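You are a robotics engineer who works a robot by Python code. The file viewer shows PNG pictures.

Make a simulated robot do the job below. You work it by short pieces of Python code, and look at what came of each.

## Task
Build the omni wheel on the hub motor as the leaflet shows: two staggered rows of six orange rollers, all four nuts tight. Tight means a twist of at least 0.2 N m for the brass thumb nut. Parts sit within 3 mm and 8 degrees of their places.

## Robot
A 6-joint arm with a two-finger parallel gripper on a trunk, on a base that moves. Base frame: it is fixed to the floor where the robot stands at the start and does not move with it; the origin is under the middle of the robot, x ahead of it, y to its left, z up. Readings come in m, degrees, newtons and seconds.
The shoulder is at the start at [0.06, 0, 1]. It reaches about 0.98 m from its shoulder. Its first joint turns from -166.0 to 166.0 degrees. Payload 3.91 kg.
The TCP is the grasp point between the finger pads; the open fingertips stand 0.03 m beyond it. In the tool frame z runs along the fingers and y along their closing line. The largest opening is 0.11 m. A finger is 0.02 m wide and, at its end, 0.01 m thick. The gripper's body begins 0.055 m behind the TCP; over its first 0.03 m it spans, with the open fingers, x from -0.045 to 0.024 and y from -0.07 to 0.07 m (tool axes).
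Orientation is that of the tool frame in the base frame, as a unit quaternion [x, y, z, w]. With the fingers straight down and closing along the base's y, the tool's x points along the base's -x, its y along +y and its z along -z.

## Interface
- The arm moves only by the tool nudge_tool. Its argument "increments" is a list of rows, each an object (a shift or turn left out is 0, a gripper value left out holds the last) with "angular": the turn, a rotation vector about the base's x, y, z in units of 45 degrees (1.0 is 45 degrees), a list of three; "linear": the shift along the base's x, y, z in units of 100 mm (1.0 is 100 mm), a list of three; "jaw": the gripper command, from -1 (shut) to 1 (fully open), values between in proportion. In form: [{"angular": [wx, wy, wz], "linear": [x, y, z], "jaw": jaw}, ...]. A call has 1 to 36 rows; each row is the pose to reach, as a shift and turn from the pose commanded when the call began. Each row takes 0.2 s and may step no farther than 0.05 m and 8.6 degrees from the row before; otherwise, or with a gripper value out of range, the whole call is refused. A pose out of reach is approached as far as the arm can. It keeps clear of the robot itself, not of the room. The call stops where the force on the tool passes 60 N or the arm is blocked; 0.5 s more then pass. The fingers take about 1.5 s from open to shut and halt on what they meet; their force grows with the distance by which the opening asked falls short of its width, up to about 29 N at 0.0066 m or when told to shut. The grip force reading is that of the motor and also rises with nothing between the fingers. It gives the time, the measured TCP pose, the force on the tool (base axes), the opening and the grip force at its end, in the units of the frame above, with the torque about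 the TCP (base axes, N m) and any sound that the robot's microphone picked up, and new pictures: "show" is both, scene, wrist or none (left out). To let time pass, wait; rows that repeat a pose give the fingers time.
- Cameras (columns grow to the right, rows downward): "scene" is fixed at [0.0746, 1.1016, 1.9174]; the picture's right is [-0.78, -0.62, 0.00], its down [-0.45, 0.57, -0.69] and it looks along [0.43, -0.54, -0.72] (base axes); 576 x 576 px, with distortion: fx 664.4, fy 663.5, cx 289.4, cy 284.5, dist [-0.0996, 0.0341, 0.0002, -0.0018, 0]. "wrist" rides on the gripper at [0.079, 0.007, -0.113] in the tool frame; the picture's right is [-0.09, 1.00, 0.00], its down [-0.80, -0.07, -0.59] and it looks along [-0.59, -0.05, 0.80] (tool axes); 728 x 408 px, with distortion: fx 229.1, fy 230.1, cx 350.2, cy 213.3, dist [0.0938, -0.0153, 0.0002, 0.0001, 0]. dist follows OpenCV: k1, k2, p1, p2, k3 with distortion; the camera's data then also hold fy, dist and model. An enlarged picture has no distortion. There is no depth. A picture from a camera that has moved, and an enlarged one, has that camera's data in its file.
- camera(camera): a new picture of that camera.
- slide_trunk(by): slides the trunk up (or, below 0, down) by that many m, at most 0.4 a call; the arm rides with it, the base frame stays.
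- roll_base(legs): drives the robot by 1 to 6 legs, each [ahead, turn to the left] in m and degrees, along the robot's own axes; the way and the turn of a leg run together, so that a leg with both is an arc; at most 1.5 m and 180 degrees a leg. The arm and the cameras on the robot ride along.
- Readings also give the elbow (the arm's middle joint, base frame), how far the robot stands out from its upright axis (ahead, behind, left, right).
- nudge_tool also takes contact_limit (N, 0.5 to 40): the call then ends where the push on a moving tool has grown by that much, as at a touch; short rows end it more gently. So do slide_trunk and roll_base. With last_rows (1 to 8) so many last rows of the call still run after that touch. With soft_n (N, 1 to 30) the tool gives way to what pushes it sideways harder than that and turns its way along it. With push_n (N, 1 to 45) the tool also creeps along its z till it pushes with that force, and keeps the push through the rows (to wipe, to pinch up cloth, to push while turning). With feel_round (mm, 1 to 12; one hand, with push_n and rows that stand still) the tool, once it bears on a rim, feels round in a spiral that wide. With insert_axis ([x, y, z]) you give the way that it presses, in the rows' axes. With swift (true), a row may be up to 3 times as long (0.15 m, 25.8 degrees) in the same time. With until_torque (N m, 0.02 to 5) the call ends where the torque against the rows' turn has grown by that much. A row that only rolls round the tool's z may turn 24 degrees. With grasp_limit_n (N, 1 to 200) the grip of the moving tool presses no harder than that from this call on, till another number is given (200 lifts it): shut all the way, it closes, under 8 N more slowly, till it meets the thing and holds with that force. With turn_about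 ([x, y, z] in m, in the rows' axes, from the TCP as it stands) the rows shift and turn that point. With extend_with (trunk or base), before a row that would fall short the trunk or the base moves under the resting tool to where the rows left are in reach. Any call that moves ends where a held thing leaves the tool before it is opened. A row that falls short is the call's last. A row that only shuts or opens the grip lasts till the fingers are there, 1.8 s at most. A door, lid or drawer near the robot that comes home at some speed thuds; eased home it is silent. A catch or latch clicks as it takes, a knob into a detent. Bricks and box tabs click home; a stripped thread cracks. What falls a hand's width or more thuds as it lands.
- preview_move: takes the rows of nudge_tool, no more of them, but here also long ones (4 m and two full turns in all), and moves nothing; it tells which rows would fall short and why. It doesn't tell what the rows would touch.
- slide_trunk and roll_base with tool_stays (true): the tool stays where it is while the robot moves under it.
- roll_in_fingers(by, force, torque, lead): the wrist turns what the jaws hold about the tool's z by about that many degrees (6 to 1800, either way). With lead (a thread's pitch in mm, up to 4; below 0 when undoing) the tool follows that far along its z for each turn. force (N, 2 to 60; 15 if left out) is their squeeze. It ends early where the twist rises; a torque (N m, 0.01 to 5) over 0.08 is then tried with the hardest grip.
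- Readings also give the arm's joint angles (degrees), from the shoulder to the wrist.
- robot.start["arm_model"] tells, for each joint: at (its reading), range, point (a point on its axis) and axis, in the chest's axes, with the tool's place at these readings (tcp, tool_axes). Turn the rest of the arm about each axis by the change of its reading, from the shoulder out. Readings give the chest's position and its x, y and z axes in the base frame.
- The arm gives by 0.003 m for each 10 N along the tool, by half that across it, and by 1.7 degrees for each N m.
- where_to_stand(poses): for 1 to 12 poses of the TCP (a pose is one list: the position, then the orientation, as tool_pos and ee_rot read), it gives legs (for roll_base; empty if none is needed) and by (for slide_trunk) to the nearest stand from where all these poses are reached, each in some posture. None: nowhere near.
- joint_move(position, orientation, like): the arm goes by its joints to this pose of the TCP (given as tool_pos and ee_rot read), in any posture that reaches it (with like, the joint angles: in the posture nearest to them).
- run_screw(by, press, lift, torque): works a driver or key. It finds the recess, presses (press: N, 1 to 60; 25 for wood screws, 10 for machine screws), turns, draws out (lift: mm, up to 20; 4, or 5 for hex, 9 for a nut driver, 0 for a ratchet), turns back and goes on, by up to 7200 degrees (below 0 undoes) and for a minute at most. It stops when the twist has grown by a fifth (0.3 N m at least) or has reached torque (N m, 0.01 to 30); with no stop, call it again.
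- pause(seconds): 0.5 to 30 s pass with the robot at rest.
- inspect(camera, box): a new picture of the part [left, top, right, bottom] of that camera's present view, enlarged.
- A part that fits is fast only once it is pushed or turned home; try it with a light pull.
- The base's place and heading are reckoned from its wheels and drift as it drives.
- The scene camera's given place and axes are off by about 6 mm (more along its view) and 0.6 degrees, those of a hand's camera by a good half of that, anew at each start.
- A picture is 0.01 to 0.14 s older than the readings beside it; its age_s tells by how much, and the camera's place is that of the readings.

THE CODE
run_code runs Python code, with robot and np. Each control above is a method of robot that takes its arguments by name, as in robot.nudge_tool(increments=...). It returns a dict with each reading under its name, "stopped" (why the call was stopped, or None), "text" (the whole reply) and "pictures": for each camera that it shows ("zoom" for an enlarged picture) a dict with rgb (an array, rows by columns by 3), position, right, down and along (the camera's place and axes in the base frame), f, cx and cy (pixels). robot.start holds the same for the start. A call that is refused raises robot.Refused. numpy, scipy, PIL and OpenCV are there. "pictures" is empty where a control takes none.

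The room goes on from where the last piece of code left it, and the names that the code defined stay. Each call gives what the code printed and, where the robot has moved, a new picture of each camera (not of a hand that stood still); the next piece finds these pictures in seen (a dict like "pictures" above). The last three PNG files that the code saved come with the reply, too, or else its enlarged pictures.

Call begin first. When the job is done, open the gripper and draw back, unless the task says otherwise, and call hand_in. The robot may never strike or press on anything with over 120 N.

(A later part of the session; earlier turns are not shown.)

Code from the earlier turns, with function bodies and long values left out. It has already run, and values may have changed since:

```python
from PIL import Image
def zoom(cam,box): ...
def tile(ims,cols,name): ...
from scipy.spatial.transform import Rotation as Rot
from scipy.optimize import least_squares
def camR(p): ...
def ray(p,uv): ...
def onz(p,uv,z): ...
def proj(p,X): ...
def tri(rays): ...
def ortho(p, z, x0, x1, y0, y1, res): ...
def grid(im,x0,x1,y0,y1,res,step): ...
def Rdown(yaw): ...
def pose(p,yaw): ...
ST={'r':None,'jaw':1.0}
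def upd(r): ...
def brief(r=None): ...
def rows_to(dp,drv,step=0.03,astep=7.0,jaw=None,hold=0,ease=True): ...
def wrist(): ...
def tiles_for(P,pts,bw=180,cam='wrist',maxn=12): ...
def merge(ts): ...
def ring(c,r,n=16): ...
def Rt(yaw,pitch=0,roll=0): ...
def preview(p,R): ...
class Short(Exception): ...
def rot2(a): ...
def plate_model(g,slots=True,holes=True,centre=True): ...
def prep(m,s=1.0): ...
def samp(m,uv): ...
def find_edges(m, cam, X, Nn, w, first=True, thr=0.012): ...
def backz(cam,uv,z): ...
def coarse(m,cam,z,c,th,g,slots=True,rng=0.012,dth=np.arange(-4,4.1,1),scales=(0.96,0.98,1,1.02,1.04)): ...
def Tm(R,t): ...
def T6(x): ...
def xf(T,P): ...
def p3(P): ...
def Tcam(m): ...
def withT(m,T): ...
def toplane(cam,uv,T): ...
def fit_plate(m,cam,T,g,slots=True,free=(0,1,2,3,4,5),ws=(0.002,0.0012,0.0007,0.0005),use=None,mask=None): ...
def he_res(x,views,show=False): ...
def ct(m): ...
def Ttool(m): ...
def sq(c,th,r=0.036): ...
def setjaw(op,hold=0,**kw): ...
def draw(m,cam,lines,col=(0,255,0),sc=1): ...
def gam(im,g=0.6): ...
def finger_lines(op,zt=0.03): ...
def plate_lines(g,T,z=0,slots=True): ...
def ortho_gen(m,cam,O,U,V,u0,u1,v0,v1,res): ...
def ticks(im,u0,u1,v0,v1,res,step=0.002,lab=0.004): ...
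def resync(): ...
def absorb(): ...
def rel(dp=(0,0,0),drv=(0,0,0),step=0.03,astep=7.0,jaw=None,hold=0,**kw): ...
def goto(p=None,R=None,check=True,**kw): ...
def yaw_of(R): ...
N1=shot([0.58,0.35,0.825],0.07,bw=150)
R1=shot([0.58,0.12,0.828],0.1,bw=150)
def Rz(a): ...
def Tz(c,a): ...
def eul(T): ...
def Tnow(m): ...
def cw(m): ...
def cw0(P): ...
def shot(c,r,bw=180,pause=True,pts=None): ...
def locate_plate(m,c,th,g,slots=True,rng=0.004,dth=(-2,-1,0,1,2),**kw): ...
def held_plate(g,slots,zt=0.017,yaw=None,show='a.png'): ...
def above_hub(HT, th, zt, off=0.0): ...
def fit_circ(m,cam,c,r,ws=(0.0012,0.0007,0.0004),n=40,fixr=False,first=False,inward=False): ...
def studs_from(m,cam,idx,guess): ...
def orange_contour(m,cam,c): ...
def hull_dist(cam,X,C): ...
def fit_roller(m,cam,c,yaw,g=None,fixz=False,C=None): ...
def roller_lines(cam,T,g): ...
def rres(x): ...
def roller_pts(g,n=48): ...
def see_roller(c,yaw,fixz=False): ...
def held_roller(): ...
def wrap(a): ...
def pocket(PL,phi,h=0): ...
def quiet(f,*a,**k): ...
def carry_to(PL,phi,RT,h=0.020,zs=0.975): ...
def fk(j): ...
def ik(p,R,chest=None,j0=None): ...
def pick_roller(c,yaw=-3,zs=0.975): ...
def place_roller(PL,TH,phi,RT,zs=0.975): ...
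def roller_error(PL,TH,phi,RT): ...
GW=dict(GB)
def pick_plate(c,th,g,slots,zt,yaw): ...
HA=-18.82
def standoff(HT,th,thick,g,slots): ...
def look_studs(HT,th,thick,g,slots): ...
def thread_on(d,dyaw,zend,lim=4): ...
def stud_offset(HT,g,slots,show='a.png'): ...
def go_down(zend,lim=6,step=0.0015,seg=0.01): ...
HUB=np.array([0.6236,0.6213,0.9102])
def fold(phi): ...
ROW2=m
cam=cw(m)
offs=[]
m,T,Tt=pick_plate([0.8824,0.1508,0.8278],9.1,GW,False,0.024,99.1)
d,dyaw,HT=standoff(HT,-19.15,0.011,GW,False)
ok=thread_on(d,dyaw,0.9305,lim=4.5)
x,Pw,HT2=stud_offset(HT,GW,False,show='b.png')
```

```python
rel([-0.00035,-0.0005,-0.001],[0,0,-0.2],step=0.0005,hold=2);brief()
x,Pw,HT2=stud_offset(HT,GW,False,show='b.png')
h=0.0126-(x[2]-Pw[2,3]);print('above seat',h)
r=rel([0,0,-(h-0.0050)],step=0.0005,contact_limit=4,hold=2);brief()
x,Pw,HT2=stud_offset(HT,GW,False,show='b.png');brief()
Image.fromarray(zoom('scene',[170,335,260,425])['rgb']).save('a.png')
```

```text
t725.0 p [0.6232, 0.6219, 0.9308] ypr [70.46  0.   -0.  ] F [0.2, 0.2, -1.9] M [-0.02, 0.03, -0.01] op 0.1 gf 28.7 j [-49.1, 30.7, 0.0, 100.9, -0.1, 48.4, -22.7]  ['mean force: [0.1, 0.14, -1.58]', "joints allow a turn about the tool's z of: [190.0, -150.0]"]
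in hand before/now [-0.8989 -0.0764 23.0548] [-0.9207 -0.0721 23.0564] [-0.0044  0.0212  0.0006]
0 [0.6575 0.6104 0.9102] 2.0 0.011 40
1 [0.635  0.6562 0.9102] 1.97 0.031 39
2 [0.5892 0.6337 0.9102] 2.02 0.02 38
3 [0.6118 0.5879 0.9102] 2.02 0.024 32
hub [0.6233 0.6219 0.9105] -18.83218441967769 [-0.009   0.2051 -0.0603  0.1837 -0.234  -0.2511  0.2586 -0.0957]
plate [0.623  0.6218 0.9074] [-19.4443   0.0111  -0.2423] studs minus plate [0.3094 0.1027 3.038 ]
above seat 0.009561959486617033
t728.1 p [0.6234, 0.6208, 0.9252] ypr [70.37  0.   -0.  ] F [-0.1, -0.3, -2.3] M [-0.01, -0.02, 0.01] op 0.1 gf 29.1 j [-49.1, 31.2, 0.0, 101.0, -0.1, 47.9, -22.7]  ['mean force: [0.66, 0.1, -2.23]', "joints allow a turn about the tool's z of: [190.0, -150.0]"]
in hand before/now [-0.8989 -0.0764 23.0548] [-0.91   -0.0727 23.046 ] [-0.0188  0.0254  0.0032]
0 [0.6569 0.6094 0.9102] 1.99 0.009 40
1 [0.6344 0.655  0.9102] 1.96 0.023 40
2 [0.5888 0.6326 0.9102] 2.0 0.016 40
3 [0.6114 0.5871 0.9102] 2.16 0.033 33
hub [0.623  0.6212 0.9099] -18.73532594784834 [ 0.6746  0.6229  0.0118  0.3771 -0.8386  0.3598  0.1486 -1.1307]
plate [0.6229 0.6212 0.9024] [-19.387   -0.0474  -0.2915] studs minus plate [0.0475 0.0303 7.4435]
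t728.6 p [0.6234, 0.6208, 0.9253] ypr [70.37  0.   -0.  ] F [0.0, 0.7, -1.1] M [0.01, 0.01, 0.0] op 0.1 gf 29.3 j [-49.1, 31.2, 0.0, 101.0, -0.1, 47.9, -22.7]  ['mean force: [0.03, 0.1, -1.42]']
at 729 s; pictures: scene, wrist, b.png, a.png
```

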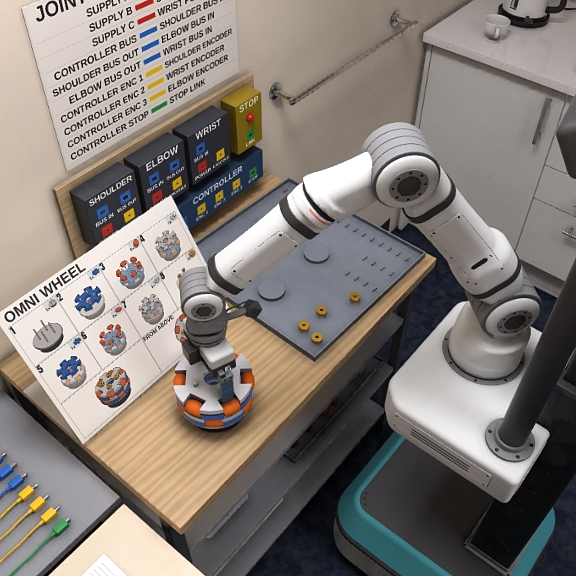

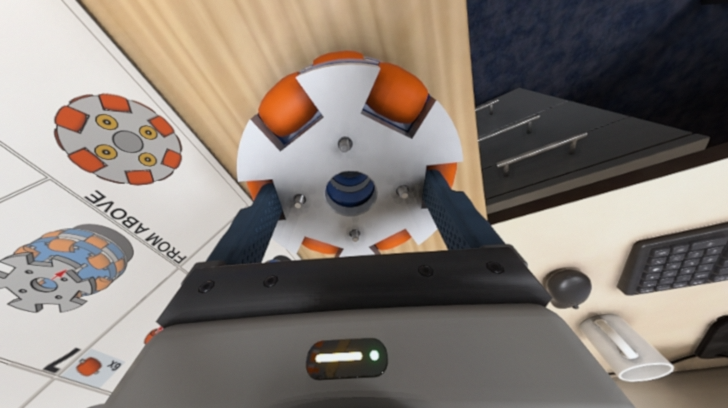

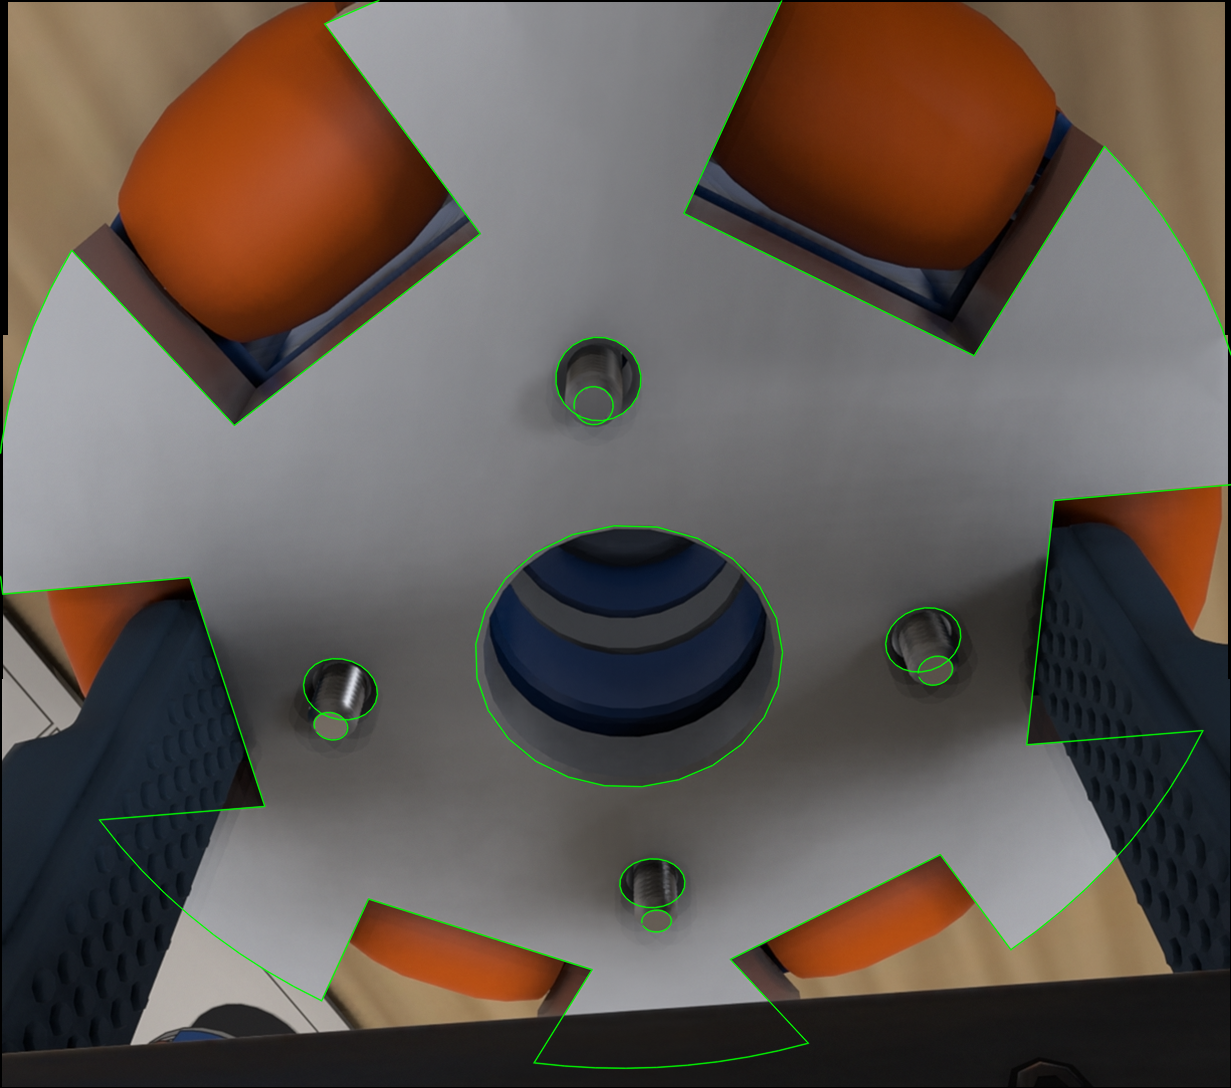

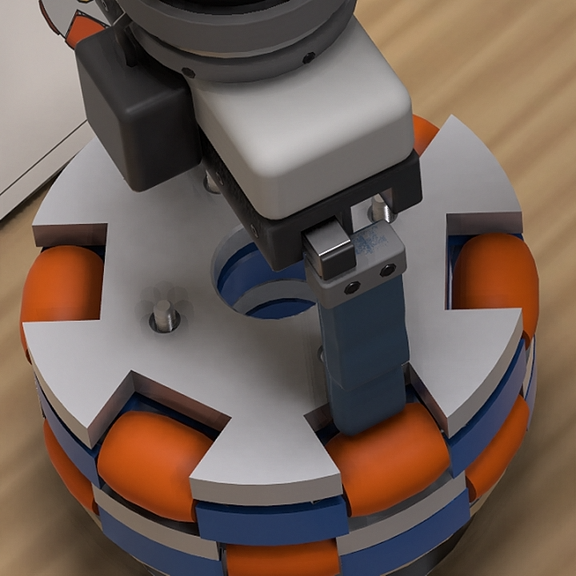

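```python
setjaw(0.105,2);brief()
rel([0,0,0.015],step=0.004);rel([0,0,0.035],step=0.01)
PW2=np.array([0.6233,0.6213,0.8977])
m=shot(PW2,0.08,bw=150);T,Tt=locate_plate(m,PW2,-19.2,GW,False)
cam=cw(m);x=studs_from(m,cam,[0,1,2,3],sq([T[0,3],T[1,3],T[2,3]+0.0126],np.radians(HA)))
print('stud tips over plate',x[:3]-T[:3,3])
Image.fromarray(draw(m,cam,plate_lines(GW,T,slots=False))).save('a.png')
Image.fromarray(zoom('scene',[170,340,260,430])['rgb']).save('b.png')
```

```text
t730.2 p [0.6229, 0.6205, 0.9252] ypr [70.37  0.09 -0.07] F [0.2, 0.0, 2.9] M [0.05, 0.14, -0.03] op 0.1047 gf 0.1 j [-49.1, 31.2, 0.0, 101.1, 0.1, 47.8, -22.8]  ['mean force: [-0.1, 0.34, 0.42]', "joints allow a turn about the tool's z of: [190.0, -150.0]"]
plate world [0.6241 0.6212 0.8973] [-19.6413   0.0564  -0.1424] n 415 med 0.039 in tool mm [-1.6305 -0.7774 76.8967]
0 [0.6579 0.6094 0.9099] 1.98 0.021 40
1 [0.6355 0.655  0.9099] 1.97 0.047 35
2 [0.5899 0.6326 0.9099] 1.95 0.028 40
3 [0.6122 0.5871 0.9099] 2.0 0.014 40
hub [0.624  0.6212 0.9095] -18.88726320152121 [ 0.0143 -0.1178  0.2522  0.0292 -0.1408  0.22   -0.0885 -0.1174]
stud tips over plate [-0.0001  0.      0.0122]
at 733 s; pictures: scene, wrist, a.png, b.png
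```

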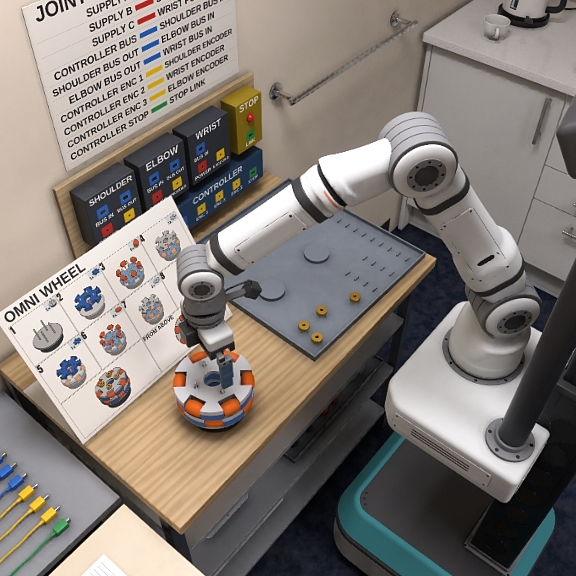

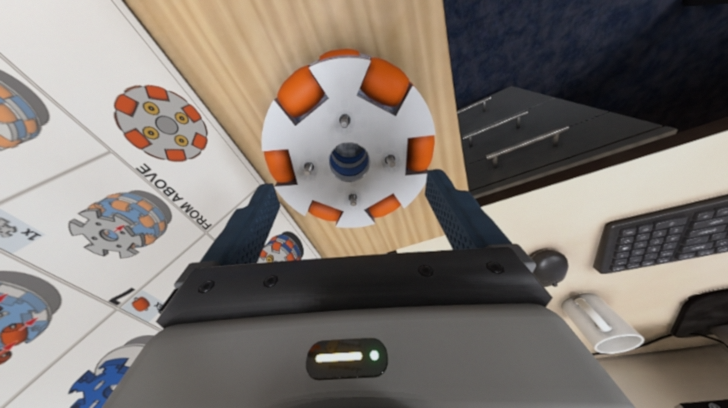

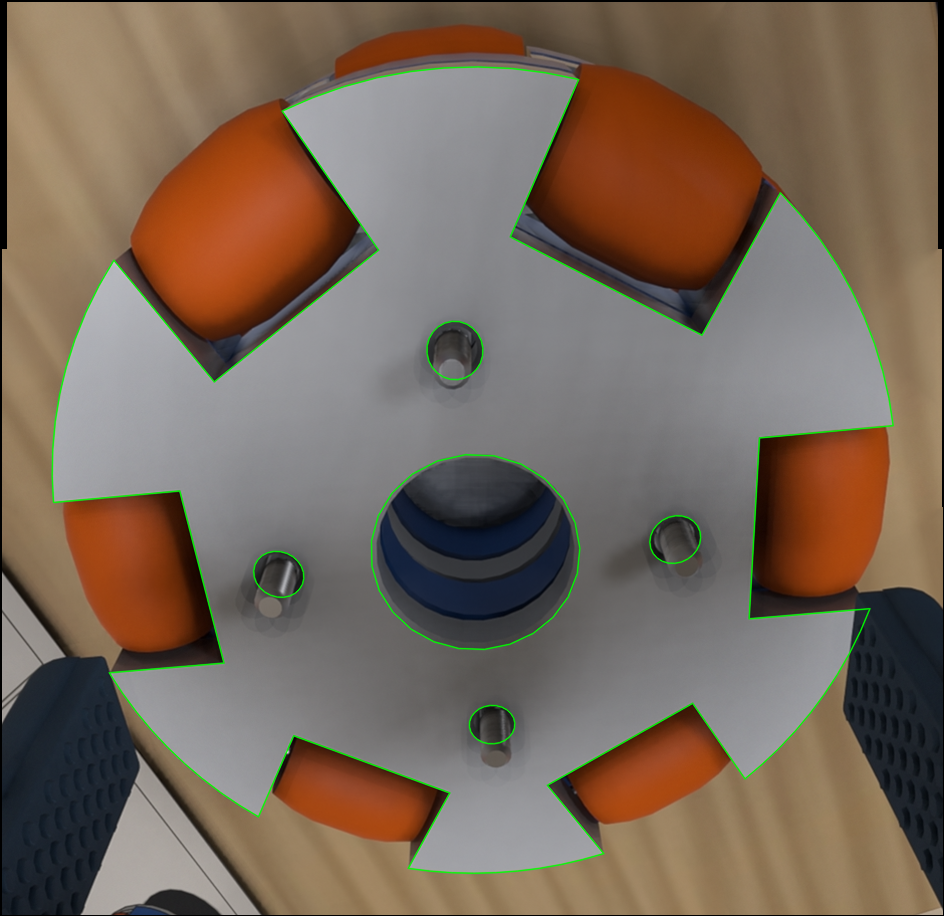

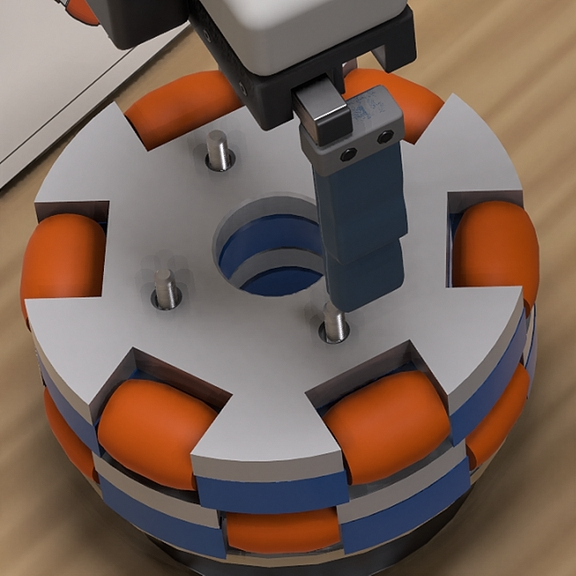

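```python
NZ=0.818
NUT=[backz(cw(N1),proj(cw(N1),[u[0],u[1],0.828]),NZ)[0] for u in ((0.6042,0.359),(0.600,0.303),(0.5643,0.368))]+[backz(cw(R1),proj(cw(R1),[0.570,0.2194,0.828]),NZ)[0]]
print(NUT)
goto([ST['cp'][0],ST['cp'][1],0.985]);goto([0.62,0.33,0.97],Rt(0),step=0.04,jaw=0.05/0.055-1)
c=NUT[1];NV=[]
for p,R in [([c[0]+0.07,c[1],0.885],Rt(0)),([c[0]+0.03,c[1]+0.07,0.875],Rt(0)),([c[0]+0.03,c[1]-0.07,0.875],Rt(0)),([c[0]-0.025,c[1],0.875],Rt(0))]:
    goto(p,R,step=0.02);m=shot(c,0.022,bw=121);NV.append(m)
tile([gam(m['rgb'],0.7) for m in NV],2,'a.png');brief()
```

```text
[array([0.6079, 0.3597, 0.818 ]), array([0.6035, 0.3007, 0.818 ]), array([0.5659, 0.3692, 0.818 ]), array([0.5718, 0.2238, 0.818 ])]
t745.0 p [0.5799, 0.2991, 0.8745] ypr [ 0.    0.   -0.11] F [-0.2, 0.7, 0.1] M [-0.02, -0.03, -0.02] op 0.0503 gf 0.0 j [-15.1, 15.6, 0.0, 140.8, -0.2, 23.5, 13.7]  ['mean force: [-0.33, 0.06, 0.33]']
at 745 s; pictures: scene, wrist, a.png
```

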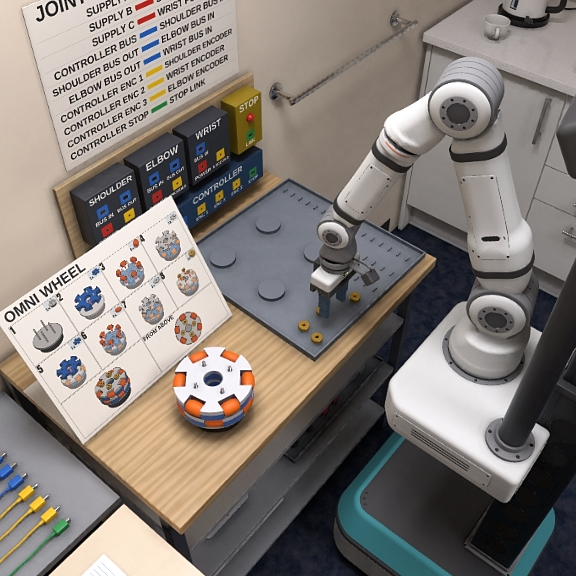

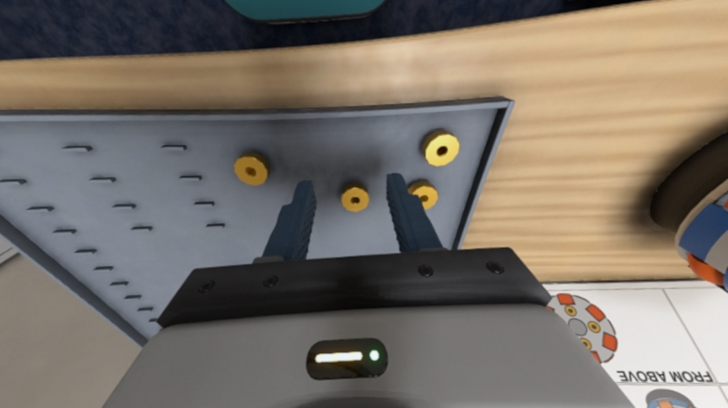

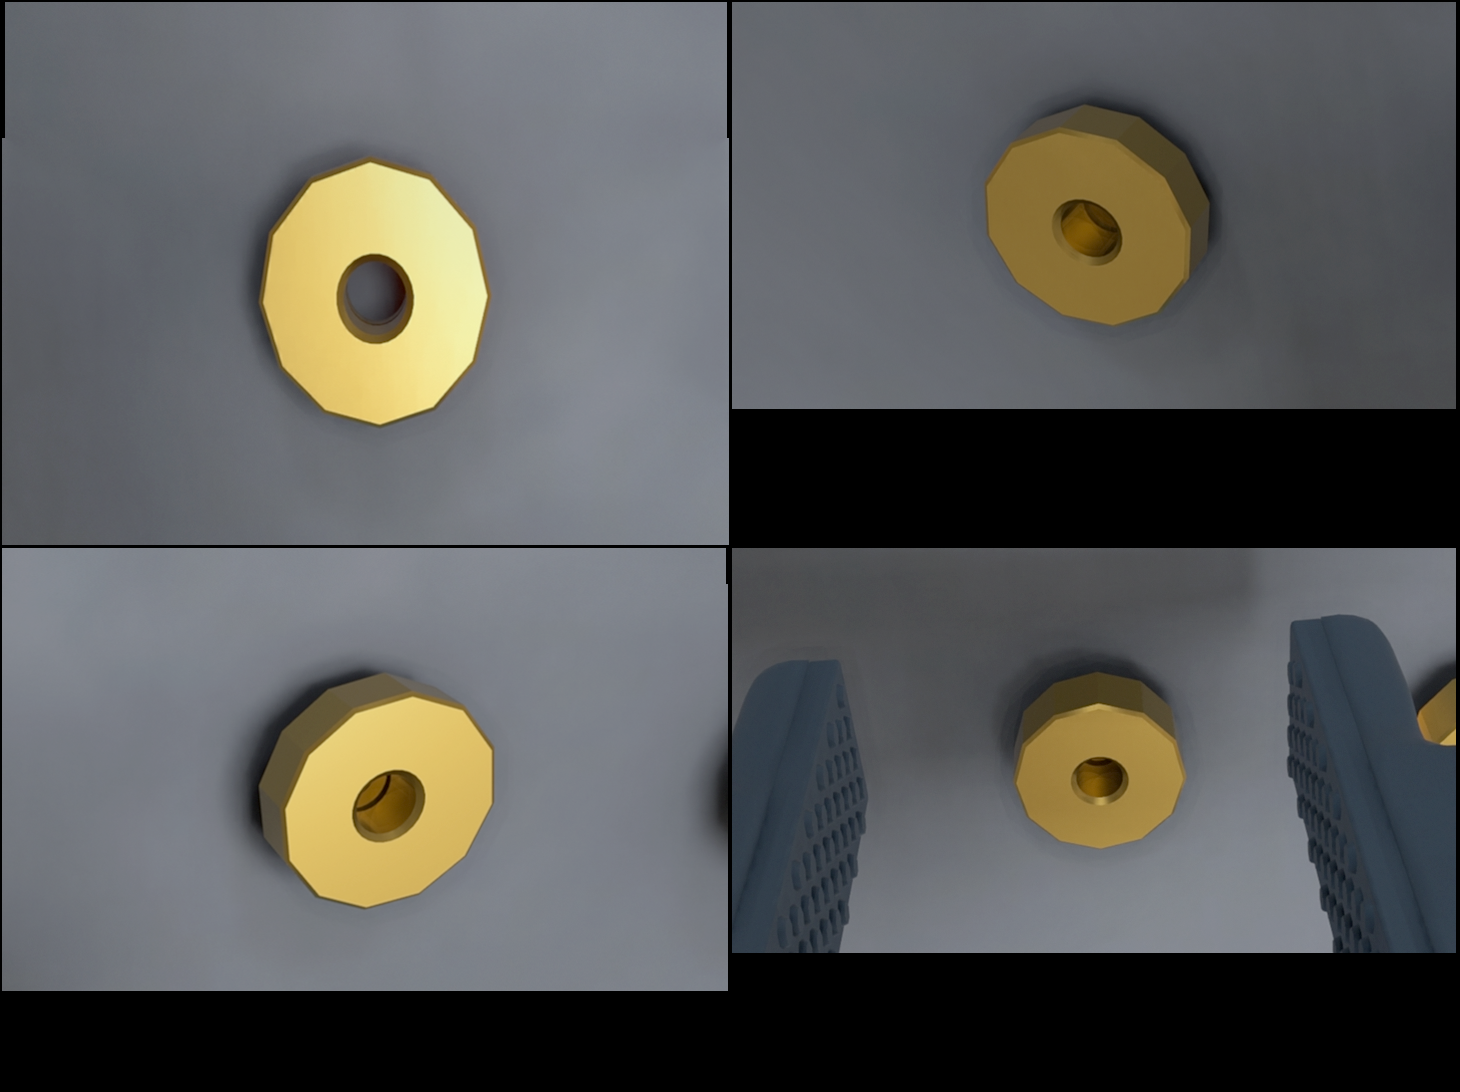

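```python
hh=max(m['rgb'].shape[0] for m in NV);ww=max(m['rgb'].shape[1] for m in NV)
uvs=[(375,298),(1087-ww,232),(389,806-hh),(1100-ww,781-hh)]
X,e=tri([ray(cw(m),u) for m,u in zip(NV,uvs)]);print(X,np.array(e)*1000)
rs=[]
for m,u in zip(NV,uvs):
    c,r,e,n=fit_circ(m,cw(m),backz(cw(m),np.array([u],float),X[2])[0],0.004,ws=(0.0005,0.0003),first=True,inward=True);print(c,r*1000,e*1000,n);rs.append(ray(cw(m),proj(cw(m),c)[0]))
X,e=tri(rs);print(X,np.array(e)*1000)
m=NV[0];cam=cw(m);c=backz(cam,np.array([uvs[0]],float),X[2])[0]
V=backz(cam,np.array([(370.5,162),(487,295),(380,423.5),(264,301)]),X[2])-c;print(np.linalg.norm(V,axis=1)*1000,np.degrees(np.arctan2(V[:,1],V[:,0])))
V=backz(cam,np.array([(370,157),(490.5,295),(380,427),(259.5,301)]),X[2]-0.0005)-c;print(np.linalg.norm(V,axis=1)*1000)
m=NV[3];cam=cw(m);top=backz(cam,np.array([(1099.5-ww,704.-hh)]),X[2]-0.0005)[0];o,d=ray(cam,(1099-ww,672-hh));print('side height',(top-(o+d*(top[0]-o[0])/d[0]))*1000)
Zs=zoom('scene',[292,313,328,349]);Image.fromarray(gam(Zs['rgb'],0.7)).save('a.png')
Image.fromarray(zoom('scene',[178,240,208,270])['rgb']).save('b.png')
```

```text
[0.6041 0.3021 0.8235] [0.2378 0.7946 0.4411 0.5933]
[0.6043 0.3022 0.8235] 4.079553285289731 0.0038747175742748045 40
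[0.6033 0.3024 0.8235] 4.093448594293906 0.013405271453890803 40
[0.6045 0.3023 0.8235] 4.08684138007164 0.006062964068383105 40
[0.6043 0.3014 0.8235] 4.092626799212832 0.016055113783475326 40
[0.6041 0.302  0.8234] [0.279  0.761  0.4305 0.6124]
[11.7837 11.8784 11.9479 11.7755] [176.0662  86.206   -3.4827 -93.7822]
[12.1974 12.287  12.3864 12.305 ]
side height [ 0.     -0.1765  8.966 ]
at 745 s; pictures: a.png, b.png
```

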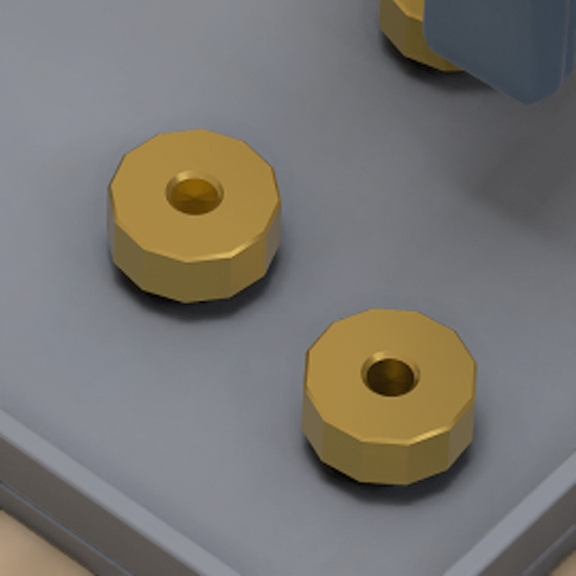

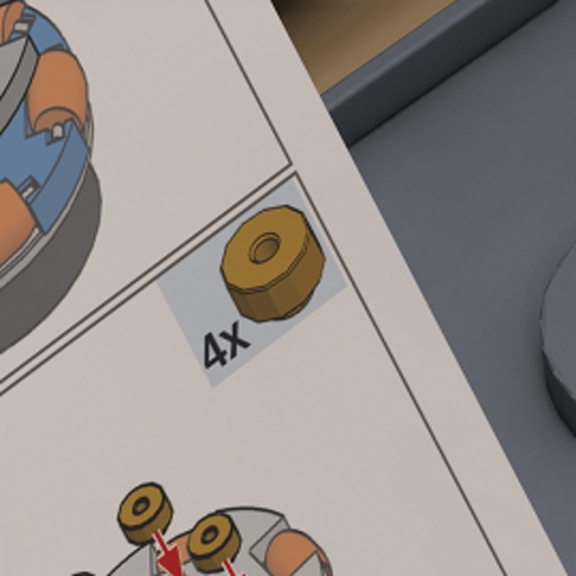

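```python
GN=dict(a=0.0115,rh=0.00412)
def nut_model(g):
    P=[];N=[]
    for k in range(12):
        Rm=rot2(k*np.pi/6)
        for s in np.linspace(-0.0022,0.0022,6): P.append(Rm@[g['a'],s]);N.append(Rm@[1,0])
    for a in np.linspace(0,2*np.pi,36,endpoint=False): u=np.array([np.cos(a),np.sin(a)]);P.append(g['rh']*u);N.append(-u)
    return np.array(P),np.array(N)
def fit_nut(m,c,th=None,free=(0,1,2,5),rng=0.004):
    cam=cw(m);P,N=nut_model(GN);c=np.array(c,float)
    # coarse: bore ring, then turn and scale of the twelve flats
    xs=np.arange(-rng,rng+1e-9,0.0002);D=np.stack(np.meshgrid(xs,xs,indexing='ij'),-1).reshape(-1,2)
    def score(cs,Pp,Nn,e=0.00025):
        A=cs[:,None]+p3(Pp-e*Nn)[None];B=cs[:,None]+p3(Pp+e*Nn)[None]
        va,_=samp(m,proj(cam,A.reshape(-1,3)));vb,_=samp(m,proj(cam,B.reshape(-1,3)))
        return np.minimum(np.linalg.norm(va-vb,axis=1),0.25).reshape(len(cs),-1).sum(1)
    a=np.linspace(0,2*np.pi,48,endpoint=False);u=np.c_[np.cos(a),np.sin(a)]
    cs=c+p3(D);sc=score(cs,P[72:],N[72:])+0.7*score(cs,0.0119*u,u,0.0007);c=cs[sc.argmax()];best=(-1,)
    D=np.stack(np.meshgrid(*[np.arange(-0.0008,0.00081,0.0002)]*2,indexing='ij'),-1).reshape(-1,2)
    for t in (np.arange(0,30,2.) if th is None else th+np.arange(-4,4.1,2)):
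        Rm=rot2(np.radians(t))
        for s in (0.985,1,1.015):
            cs=c+p3(D);sc=score(cs,s*P@Rm.T,N@Rm.T,0.00015);i=sc.argmax()
            if sc[i]>best[0]: best=(sc[i],cs[i],t,s)
    T=Tz(cam['position']+(best[1]-cam['position'])/best[3],best[2])
    for w in (0.0005,0.00035,0.0003):
        uv,st=find_edges(m,cam,xf(T,p3(P)),p3(N)@T[:3,:3].T,w,first=True,thr=0.006);k=~np.isnan(uv[:,0])
        def full(x):
            y=np.zeros(6);y[list(free)]=x;return T@T6(y)
        s=least_squares(lambda x:((toplane(cam,uv[k],full(x))-P[k])*N[k]).sum(1),np.zeros(len(free)),loss='cauchy',f_scale=w/6,x_scale=np.array([1e-3]*3+[1e-2]*3)[list(free)]);T=full(s.x)
    Tt=np.linalg.inv(Tnow(m))@T
    print('nut',T[:3,3],np.round(eul(T),2),'n',k.sum(),'med',round(np.median(abs(s.fun))*1000,3),'in tool',np.round(Tt[:3,3]*1000,2))
    return T,Tt
def nut_lines(T):
    a=np.radians(15+30*np.arange(13));b=np.linspace(0,2*np.pi,25)
    return [xf(T,p3(GN['a']/np.cos(np.pi/12)*np.c_[np.cos(a),np.sin(a)])),xf(T,p3(GN['rh']*np.c_[np.cos(b),np.sin(b)]))]
NZ=0.8228
for m in NV: m['T'],_=fit_nut(m,[0.6041,0.302,NZ])
goto([0.6041,0.302,NZ+0.05],Rt(11.3),step=0.01,jaw=0.036/0.055-1);goto([0.6041,0.302,NZ+0.038],step=0.004)
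m=shot([0.6041,0.302,NZ],0.02,bw=121);T,Tt=fit_nut(m,[0.6041,0.302,NZ])
tile([draw(gam(q['rgb']),cw(q),nut_lines(t)) for q,t in [(q,q['T']) for q in NV[1:]]+[(m,T)]],2,'a.png')
```

```text
nut [0.6043 0.3022 0.8235] [11.32  0.   -0.  ] n 108 med 0.006 in tool [68.62  1.55 61.58]
nut [0.6035 0.3021 0.8228] [11.34  0.   -0.  ] n 107 med 0.011 in tool [ 29.2  -68.19  52.34]
nut [0.6044 0.3022 0.8235] [11.3  0.  -0. ] n 108 med 0.007 in tool [29.08 71.06 51.7 ]
nut [0.6043 0.3014 0.8234] [11.18  0.   -0.  ] n 107 med 0.02 in tool [-24.8    2.09  51.65]
nut [0.603  0.3017 0.8232] [31.74  0.   -0.  ] n 86 med 0.041 in tool [ 0.42  0.18 37.48]
at 747 s; pictures: scene, wrist, a.png
```

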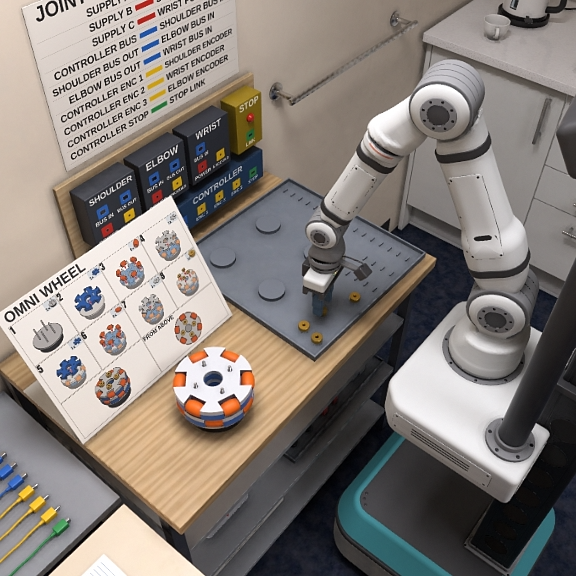

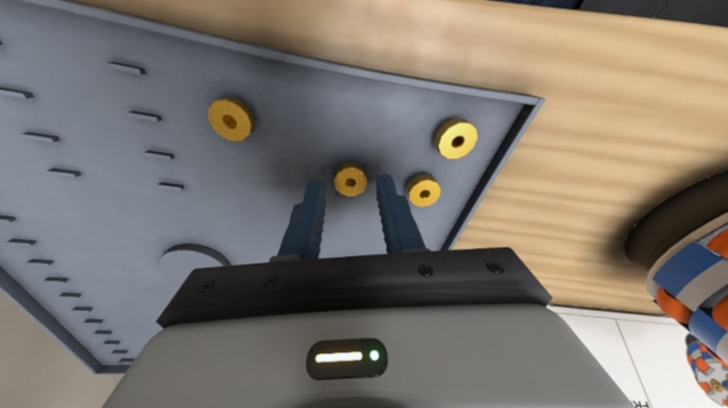

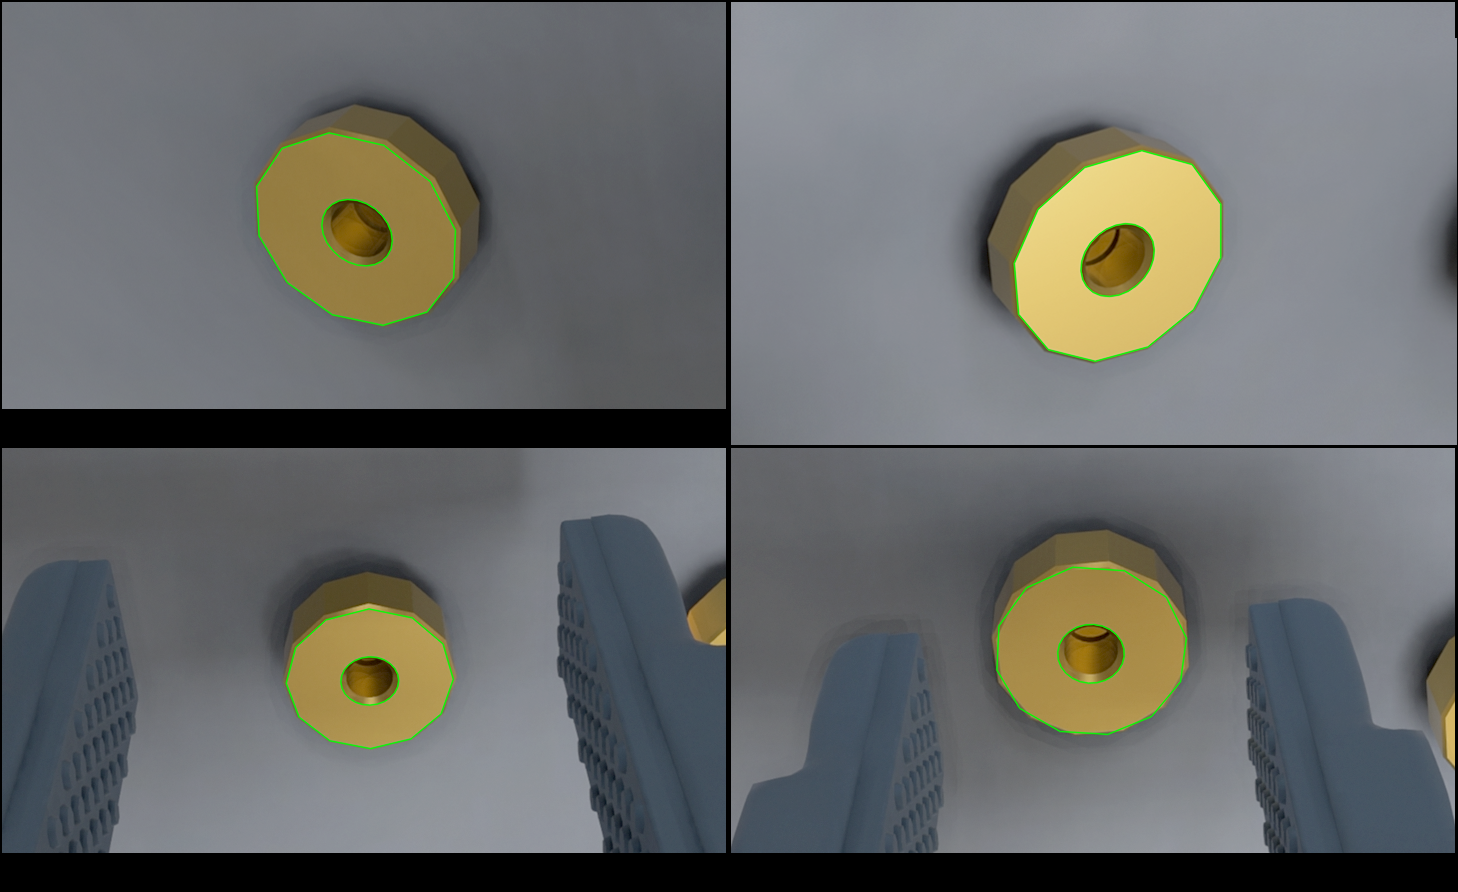

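```python
def fit_nut(m,c,th=None,free=(0,1,2,5),rng=0.004,say=True):
    cam=cw(m);P,N=nut_model(GN);c=np.array(c,float)
    xs=np.arange(-rng,rng+1e-9,0.0002);D=np.stack(np.meshgrid(xs,xs,indexing='ij'),-1).reshape(-1,2)
    def score(cs,Pp,Nn,e=0.00025):
        A=cs[:,None]+p3(Pp-e*Nn)[None];B=cs[:,None]+p3(Pp+e*Nn)[None]
        va,_=samp(m,proj(cam,A.reshape(-1,3)));vb,_=samp(m,proj(cam,B.reshape(-1,3)))
        return np.minimum(np.linalg.norm(va-vb,axis=1),0.25).reshape(len(cs),-1).sum(1)
    a=np.linspace(0,2*np.pi,48,endpoint=False);u=np.c_[np.cos(a),np.sin(a)]
    cs=c+p3(D);sc=score(cs,P[72:],N[72:])+0.7*score(cs,0.0119*u,u,0.0007);c=cs[sc.argmax()]
    c2,r,e,n=fit_circ(m,cam,c,GN['rh'],ws=(0.0007,0.0004),first=True,inward=True,fixr=True)
    if n>25: c=c2
    best=None
    for t in (np.arange(0,30,5.) if th is None else [th-3,th,th+3]):
        T=Tz(c,t)
        for w in (0.0006,0.0004,0.0003):
            uv,st=find_edges(m,cam,xf(T,p3(P)),p3(N)@T[:3,:3].T,w,first=True,thr=0.005);k=~np.isnan(uv[:,0])
            if k.sum()<20: break
            def full(x):
                y=np.zeros(6);y[list(free)]=x;return T@T6(y)
            s=least_squares(lambda x:((toplane(cam,uv[k],full(x))-P[k])*N[k]).sum(1),np.zeros(len(free)),loss='cauchy',f_scale=w/6,x_scale=np.array([1e-3]*3+[1e-2]*3)[list(free)]);T=full(s.x)
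        else:
            q=np.exp(-(s.fun/0.00005)**2).sum()
            if best is None or q>best[0]: best=(q,T,np.median(abs(s.fun)))
    q,T,med=best;Tt=np.linalg.inv(Tnow(m))@T
    if say: print('nut',T[:3,3],np.round(eul(T),2),'inliers',round(q),'med',round(med*1000,3),'in tool',np.round(Tt[:3,3]*1000,2))
    return T,Tt
NZ=0.8233;ZN=0.0185
def see_nut(c,**k):
    m=shot(c,0.02,bw=121);T,Tt=fit_nut(m,c,**k);return m,T,Tt
def grip_nut(c):
    m,T,Tt=see_nut(c)
    dy=(eul(T)[0]-yaw_of(Rot.from_matrix(Tnow(m)[:3,:3]))+15)%30-15
    d=Tnow(m)[:3,:3]@(Tt[:3,3]-[0,0,0.031]);rel(d,[0,0,dy],step=0.002)
    m,T,Tt=see_nut(T[:3,3],rng=0.002)
    d=Tnow(m)[:3,:3]@(Tt[:3,3]-[0,0,ZN]);d[:2]*=0.6;r=rel(d,step=0.002,contact_limit=4,hold=1);assert not r['stopped']
    for i in range(4):
        m,T,Tt=see_nut(T[:3,3],rng=0.002)
        if abs(Tt[0,3])<0.0003 and abs(Tt[1,3])<0.0007: break
        d=Tnow(m)[:3,:3]@(Tt[:3,3]-[0,0,ZN]);rel(0.55*d,step=0.001,hold=1)
    upd(robot.nudge_tool(increments=[{'jaw':-1}]*2,grasp_limit_n=20));brief();assert 0.022<ST['r']['opening']<0.0255
    rel([0,0,0.012],step=0.003);rel([0,0,0.03],step=0.01)
    return see_nut(xf(Tm(ST['R'],ST['p']),np.array([0,0,ZN])),rng=0.003)
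m,T,Tt=grip_nut(np.array([0.6036,0.3018,NZ]));brief()
Image.fromarray(draw(gam(m['rgb']),cw(m),nut_lines(T))).save('a.png')
```

```text
nut [0.6033 0.3018 0.8229] [11.29  0.   -0.  ] inliers 74 med 0.022 in tool [ 0.26  0.19 37.86]
nut [0.6043 0.3012 0.8231] [11.33  0.   -0.  ] inliers 74 med 0.018 in tool [ 0.1  -0.71 30.93]
nut [0.604  0.3019 0.822 ] [11.24  0.   -0.  ] inliers 78 med 0.018 in tool [ 0.07 -0.24 18.14]
t753.5 p [0.6039, 0.3019, 0.8397] ypr [11.36 -0.01 -0.11] F [0.3, -0.5, 0.6] M [-0.04, 0.01, 0.03] op 0.0236 gf 16.3 j [-14.4, 23.0, 0.0, 137.2, -0.2, 19.8, 1.8]  ['mean force: [-0.15, 0.0, 0.08]', "joints allow a turn about the tool's z of: [170.0, -170.0]"]
nut [0.604  0.3009 0.8648] [11.28  0.   -0.  ] inliers 73 med 0.024 in tool [-0.26 -0.03 18.72]
t756.1 p [0.6033, 0.3013, 0.8838] ypr [11.36 -0.01 -0.11] F [0.6, 0.1, -0.3] M [0.02, -0.02, -0.01] op 0.0236 gf 15.8 j [-14.3, 16.6, 0.0, 136.5, -0.1, 27.0, 1.7]  ['mean force: [-0.06, 0.25, -0.68]']
at 756 s; pictures: scene, wrist, a.png
```

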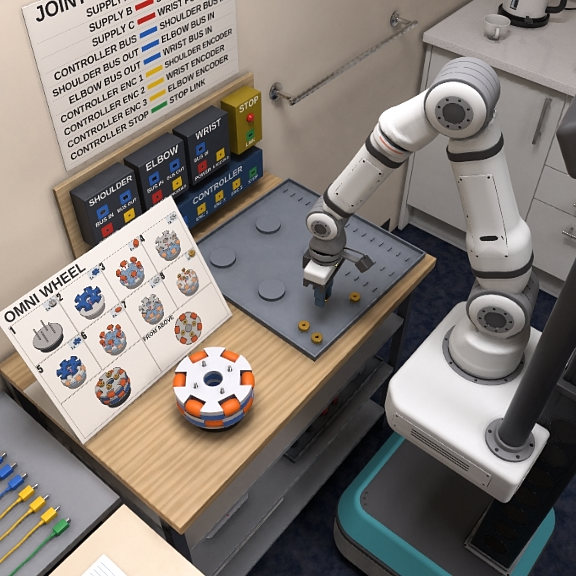

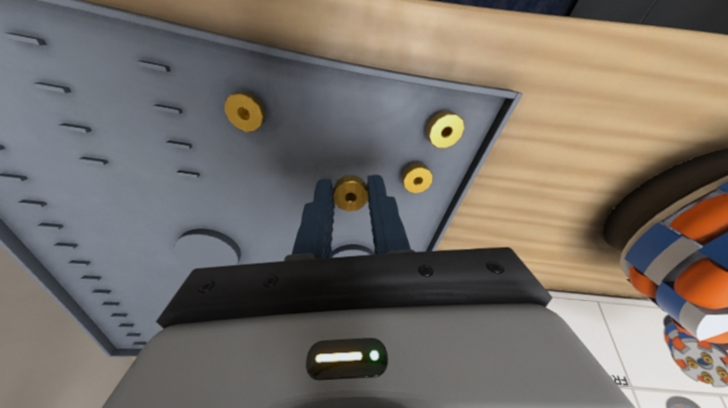

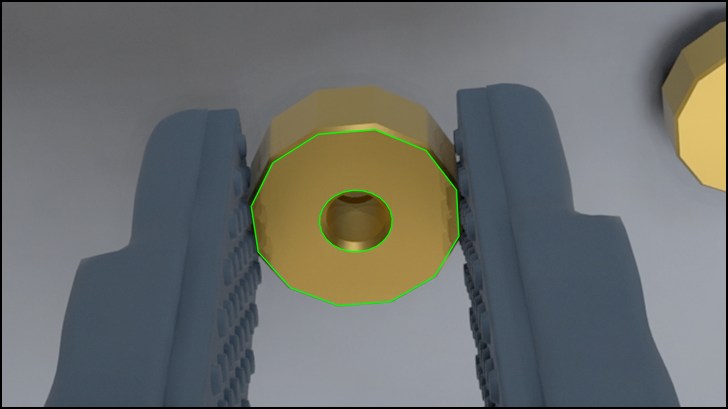

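```python
NT=np.array([-0.0001,-0.00005,0.0184]);NH=0.017
STUD=sq(HUB,np.radians(HA));THW=-19.6
def nut_error(k,NT,rel_stud,show=None):
    m=shot(PW2,0.078,bw=170)
    T,Tt=quiet(locate_plate,m,PW2,THW,GW,False,rng=0.003,dth=(-1,0,1),use=['floor','side','rim','centre'])
    tip=xf(T,rel_stud[k]);b=xf(Tnow(m),NT+[0,0,NH]);e=b-tip
    print('  cover',T[:3,3],np.round(eul(T),2),'nut bottom minus stud tip mm',np.round(e*1000,2),'tool',np.round(eul(Tnow(m)@Tm(Rot.from_quat([0,1,0,0]),[0,0,0])),2))
    if show: Image.fromarray(draw(m,cw(m),plate_lines(GW,T,slots=False)+[ring(xf(T,s_),0.002,24) for s_ in rel_stud])).save(show)
    return m,T,e
def studs_in_cover(m,T,idx):
    x=studs_from(m,cw(m),idx,sq([T[0,3],T[1,3],T[2,3]+0.0125],np.radians(HA))[idx])
    return xf(np.linalg.inv(T),sq(x[:3],x[3]))
def carry_nut(k,NT,yaw=190,h=0.016):
    c0=ST['cp'].copy();goto([c0[0],c0[1],0.98],step=0.025)
    goto([0.60,0.48,0.98],Rt((yaw+yaw_of(ST['cR']))/2),step=0.035)
    R=Rt(yaw);p=STUD[k]+[0,0,h]-R.apply(NT+[0,0,NH])
    goto([p[0],p[1],0.98],R,step=0.035);goto(p,R,step=0.006);brief()
carry_nut(2,NT)
RS=np.array([[0.036*np.cos(np.radians(0.75+90*k)),0.036*np.sin(np.radians(0.75+90*k)),0.0124] for k in range(4)])
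m,T,e=nut_error(2,NT,RS,show='a.png')
RS2=studs_in_cover(m,T,[0,1,2,3]);print((RS2-RS)*1000)
```

```text
t764.4 p [0.5898, 0.6332, 0.9611] ypr [-170.13    0.12    0.1 ] F [-0.4, -0.1, -1.0] M [0.02, 0.02, 0.0] op 0.0236 gf 16.4 j [-52.7, 26.6, 0.0, 102.2, 0.0, 51.0, -138.6]  ["joints allow a turn about the tool's z of: [310.0, -30.0]"]
  cover [0.6238 0.6207 0.8977] [-19.44  -0.11  -0.1 ] nut bottom minus stud tip mm [-0.84 -0.67 16.19] tool [-169.99   -0.22    0.02]
0 [0.6577 0.6091 0.9102] 2.03 0.012 40
1 [0.6352 0.6547 0.9102] 2.02 0.008 40
2 [0.5897 0.6322 0.9102] 1.91 0.034 32
3 [0.6119 0.5864 0.9102] 2.15 0.055 39
hub [0.6236 0.6206 0.9102] -18.75099038228317 [ 0.2772  0.061   0.0965 -0.1192 -0.0174  0.6718 -0.4228 -0.573 ]
[[-0.1429 -0.182   0.01  ]
 [-0.1019 -0.1402  0.136 ]
 [-0.1437 -0.0994  0.1839]
 [-0.1847 -0.1412  0.0579]]
at 765 s; pictures: scene, wrist, a.png
```

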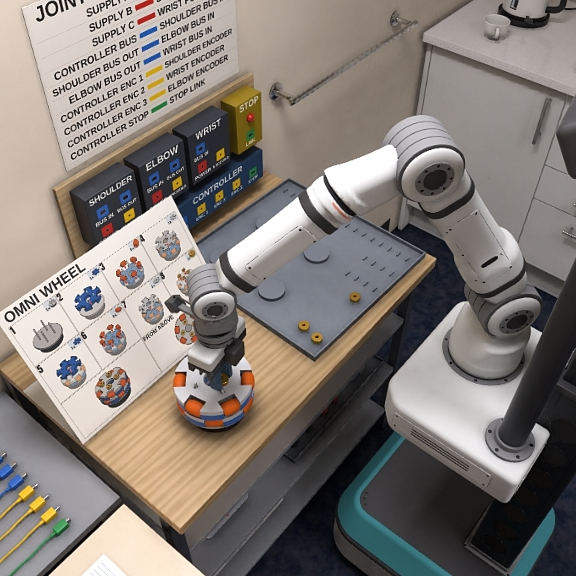

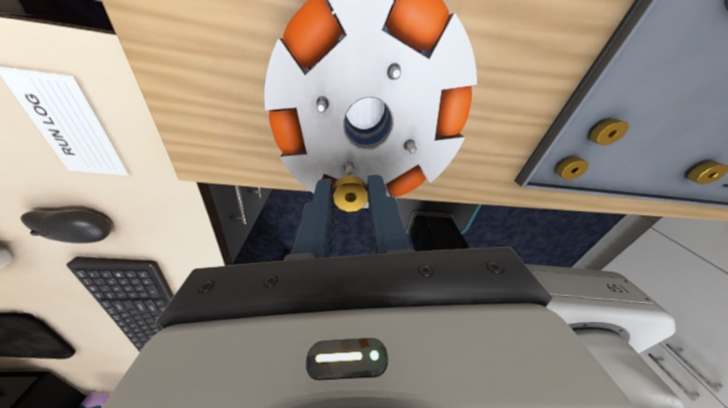

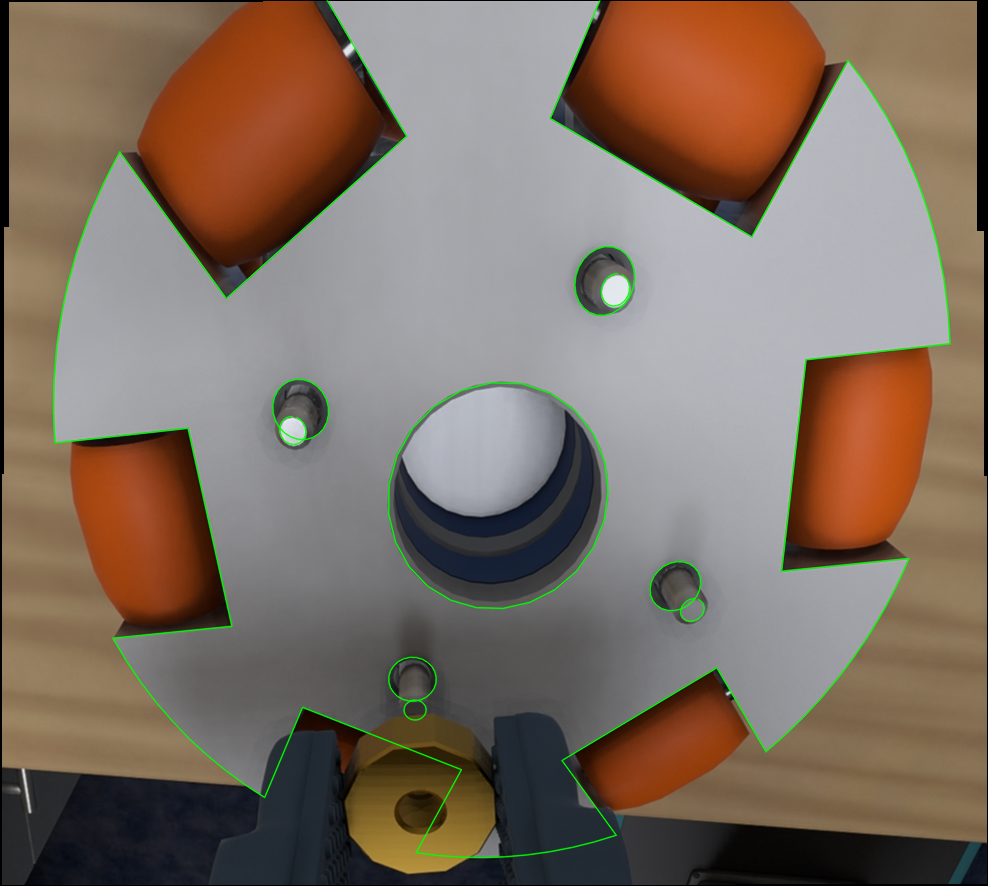

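```python
RS=(RS+RS2)/2;RS[:,2]=0.0125
def set_nut(k,NT,e):
    rel([-0.8*e[0],-0.8*e[1],0.006-e[2]],step=0.002,hold=1)
    for i in range(6):
        m,T,e=nut_error(k,NT,RS)
        if np.linalg.norm(e[:2])<0.00045 and i>0: break
        g=0.5 if np.linalg.norm(e[:2])>0.0003 else 0.0
        rel([-g*e[0],-g*e[1],min(0,0.0025-e[2])],step=0.001,hold=1)
    r=rel([0,0,-0.012],step=0.0005,contact_limit=3);brief()
    return nut_error(k,NT,RS,show='a.png')
m,T,e=set_nut(2,NT,e);brief()
```

```text
cover [0.6239 0.62   0.8977] [-19.53  -0.05  -0.03] nut bottom minus stud tip mm [0.06 0.15 5.75] tool [-170.08   -0.18    0.12]
  cover [0.6237 0.622  0.8985] [-19.62   0.01  -0.06] nut bottom minus stud tip mm [0.3  0.39 2.66] tool [-170.17   -0.13    0.07]
  cover [0.6231 0.6212 0.8979] [-19.6    0.08   0.01] nut bottom minus stud tip mm [-0.37 -0.14  2.34] tool [-170.15   -0.03    0.13]
t775.0 p [0.5906, 0.6324, 0.9365] ypr [-170.13   -0.1     0.12] F [2.5, 1.0, -0.5] M [0.01, -0.05, 0.03] op 0.0236 gf 16.6 j [-52.7, 28.7, 0.0, 103.3, 0.0, 47.7, -138.6] STOP:stopped in row 24: the force on the tool changed by as much as was asked; the commanded pose now lies on the row's line, as far along as the tool got ["joints allow a turn about the tool's z of: [310.0, -30.0]", "stopped in row 24: the force on the tool changed by as much as was asked; the commanded pose now lies on the row's line, as far along as the tool got"]
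  cover [0.6232 0.6216 0.8981] [-19.47   0.     0.03] nut bottom minus stud tip mm [ 0.54  0.04 -9.5 ] tool [-170.1    -0.18    0.21]
t775.5 p [0.5906, 0.6324, 0.9365] ypr [-170.13   -0.1     0.12] F [2.9, 1.6, -0.5] M [0.01, -0.06, 0.01] op 0.0236 gf 16.4 j [-52.7, 28.7, 0.0, 103.3, 0.0, 47.7, -138.6]  ['mean force: [2.74, 1.89, 0.09]']
at 776 s; pictures: scene, wrist, a.png
```

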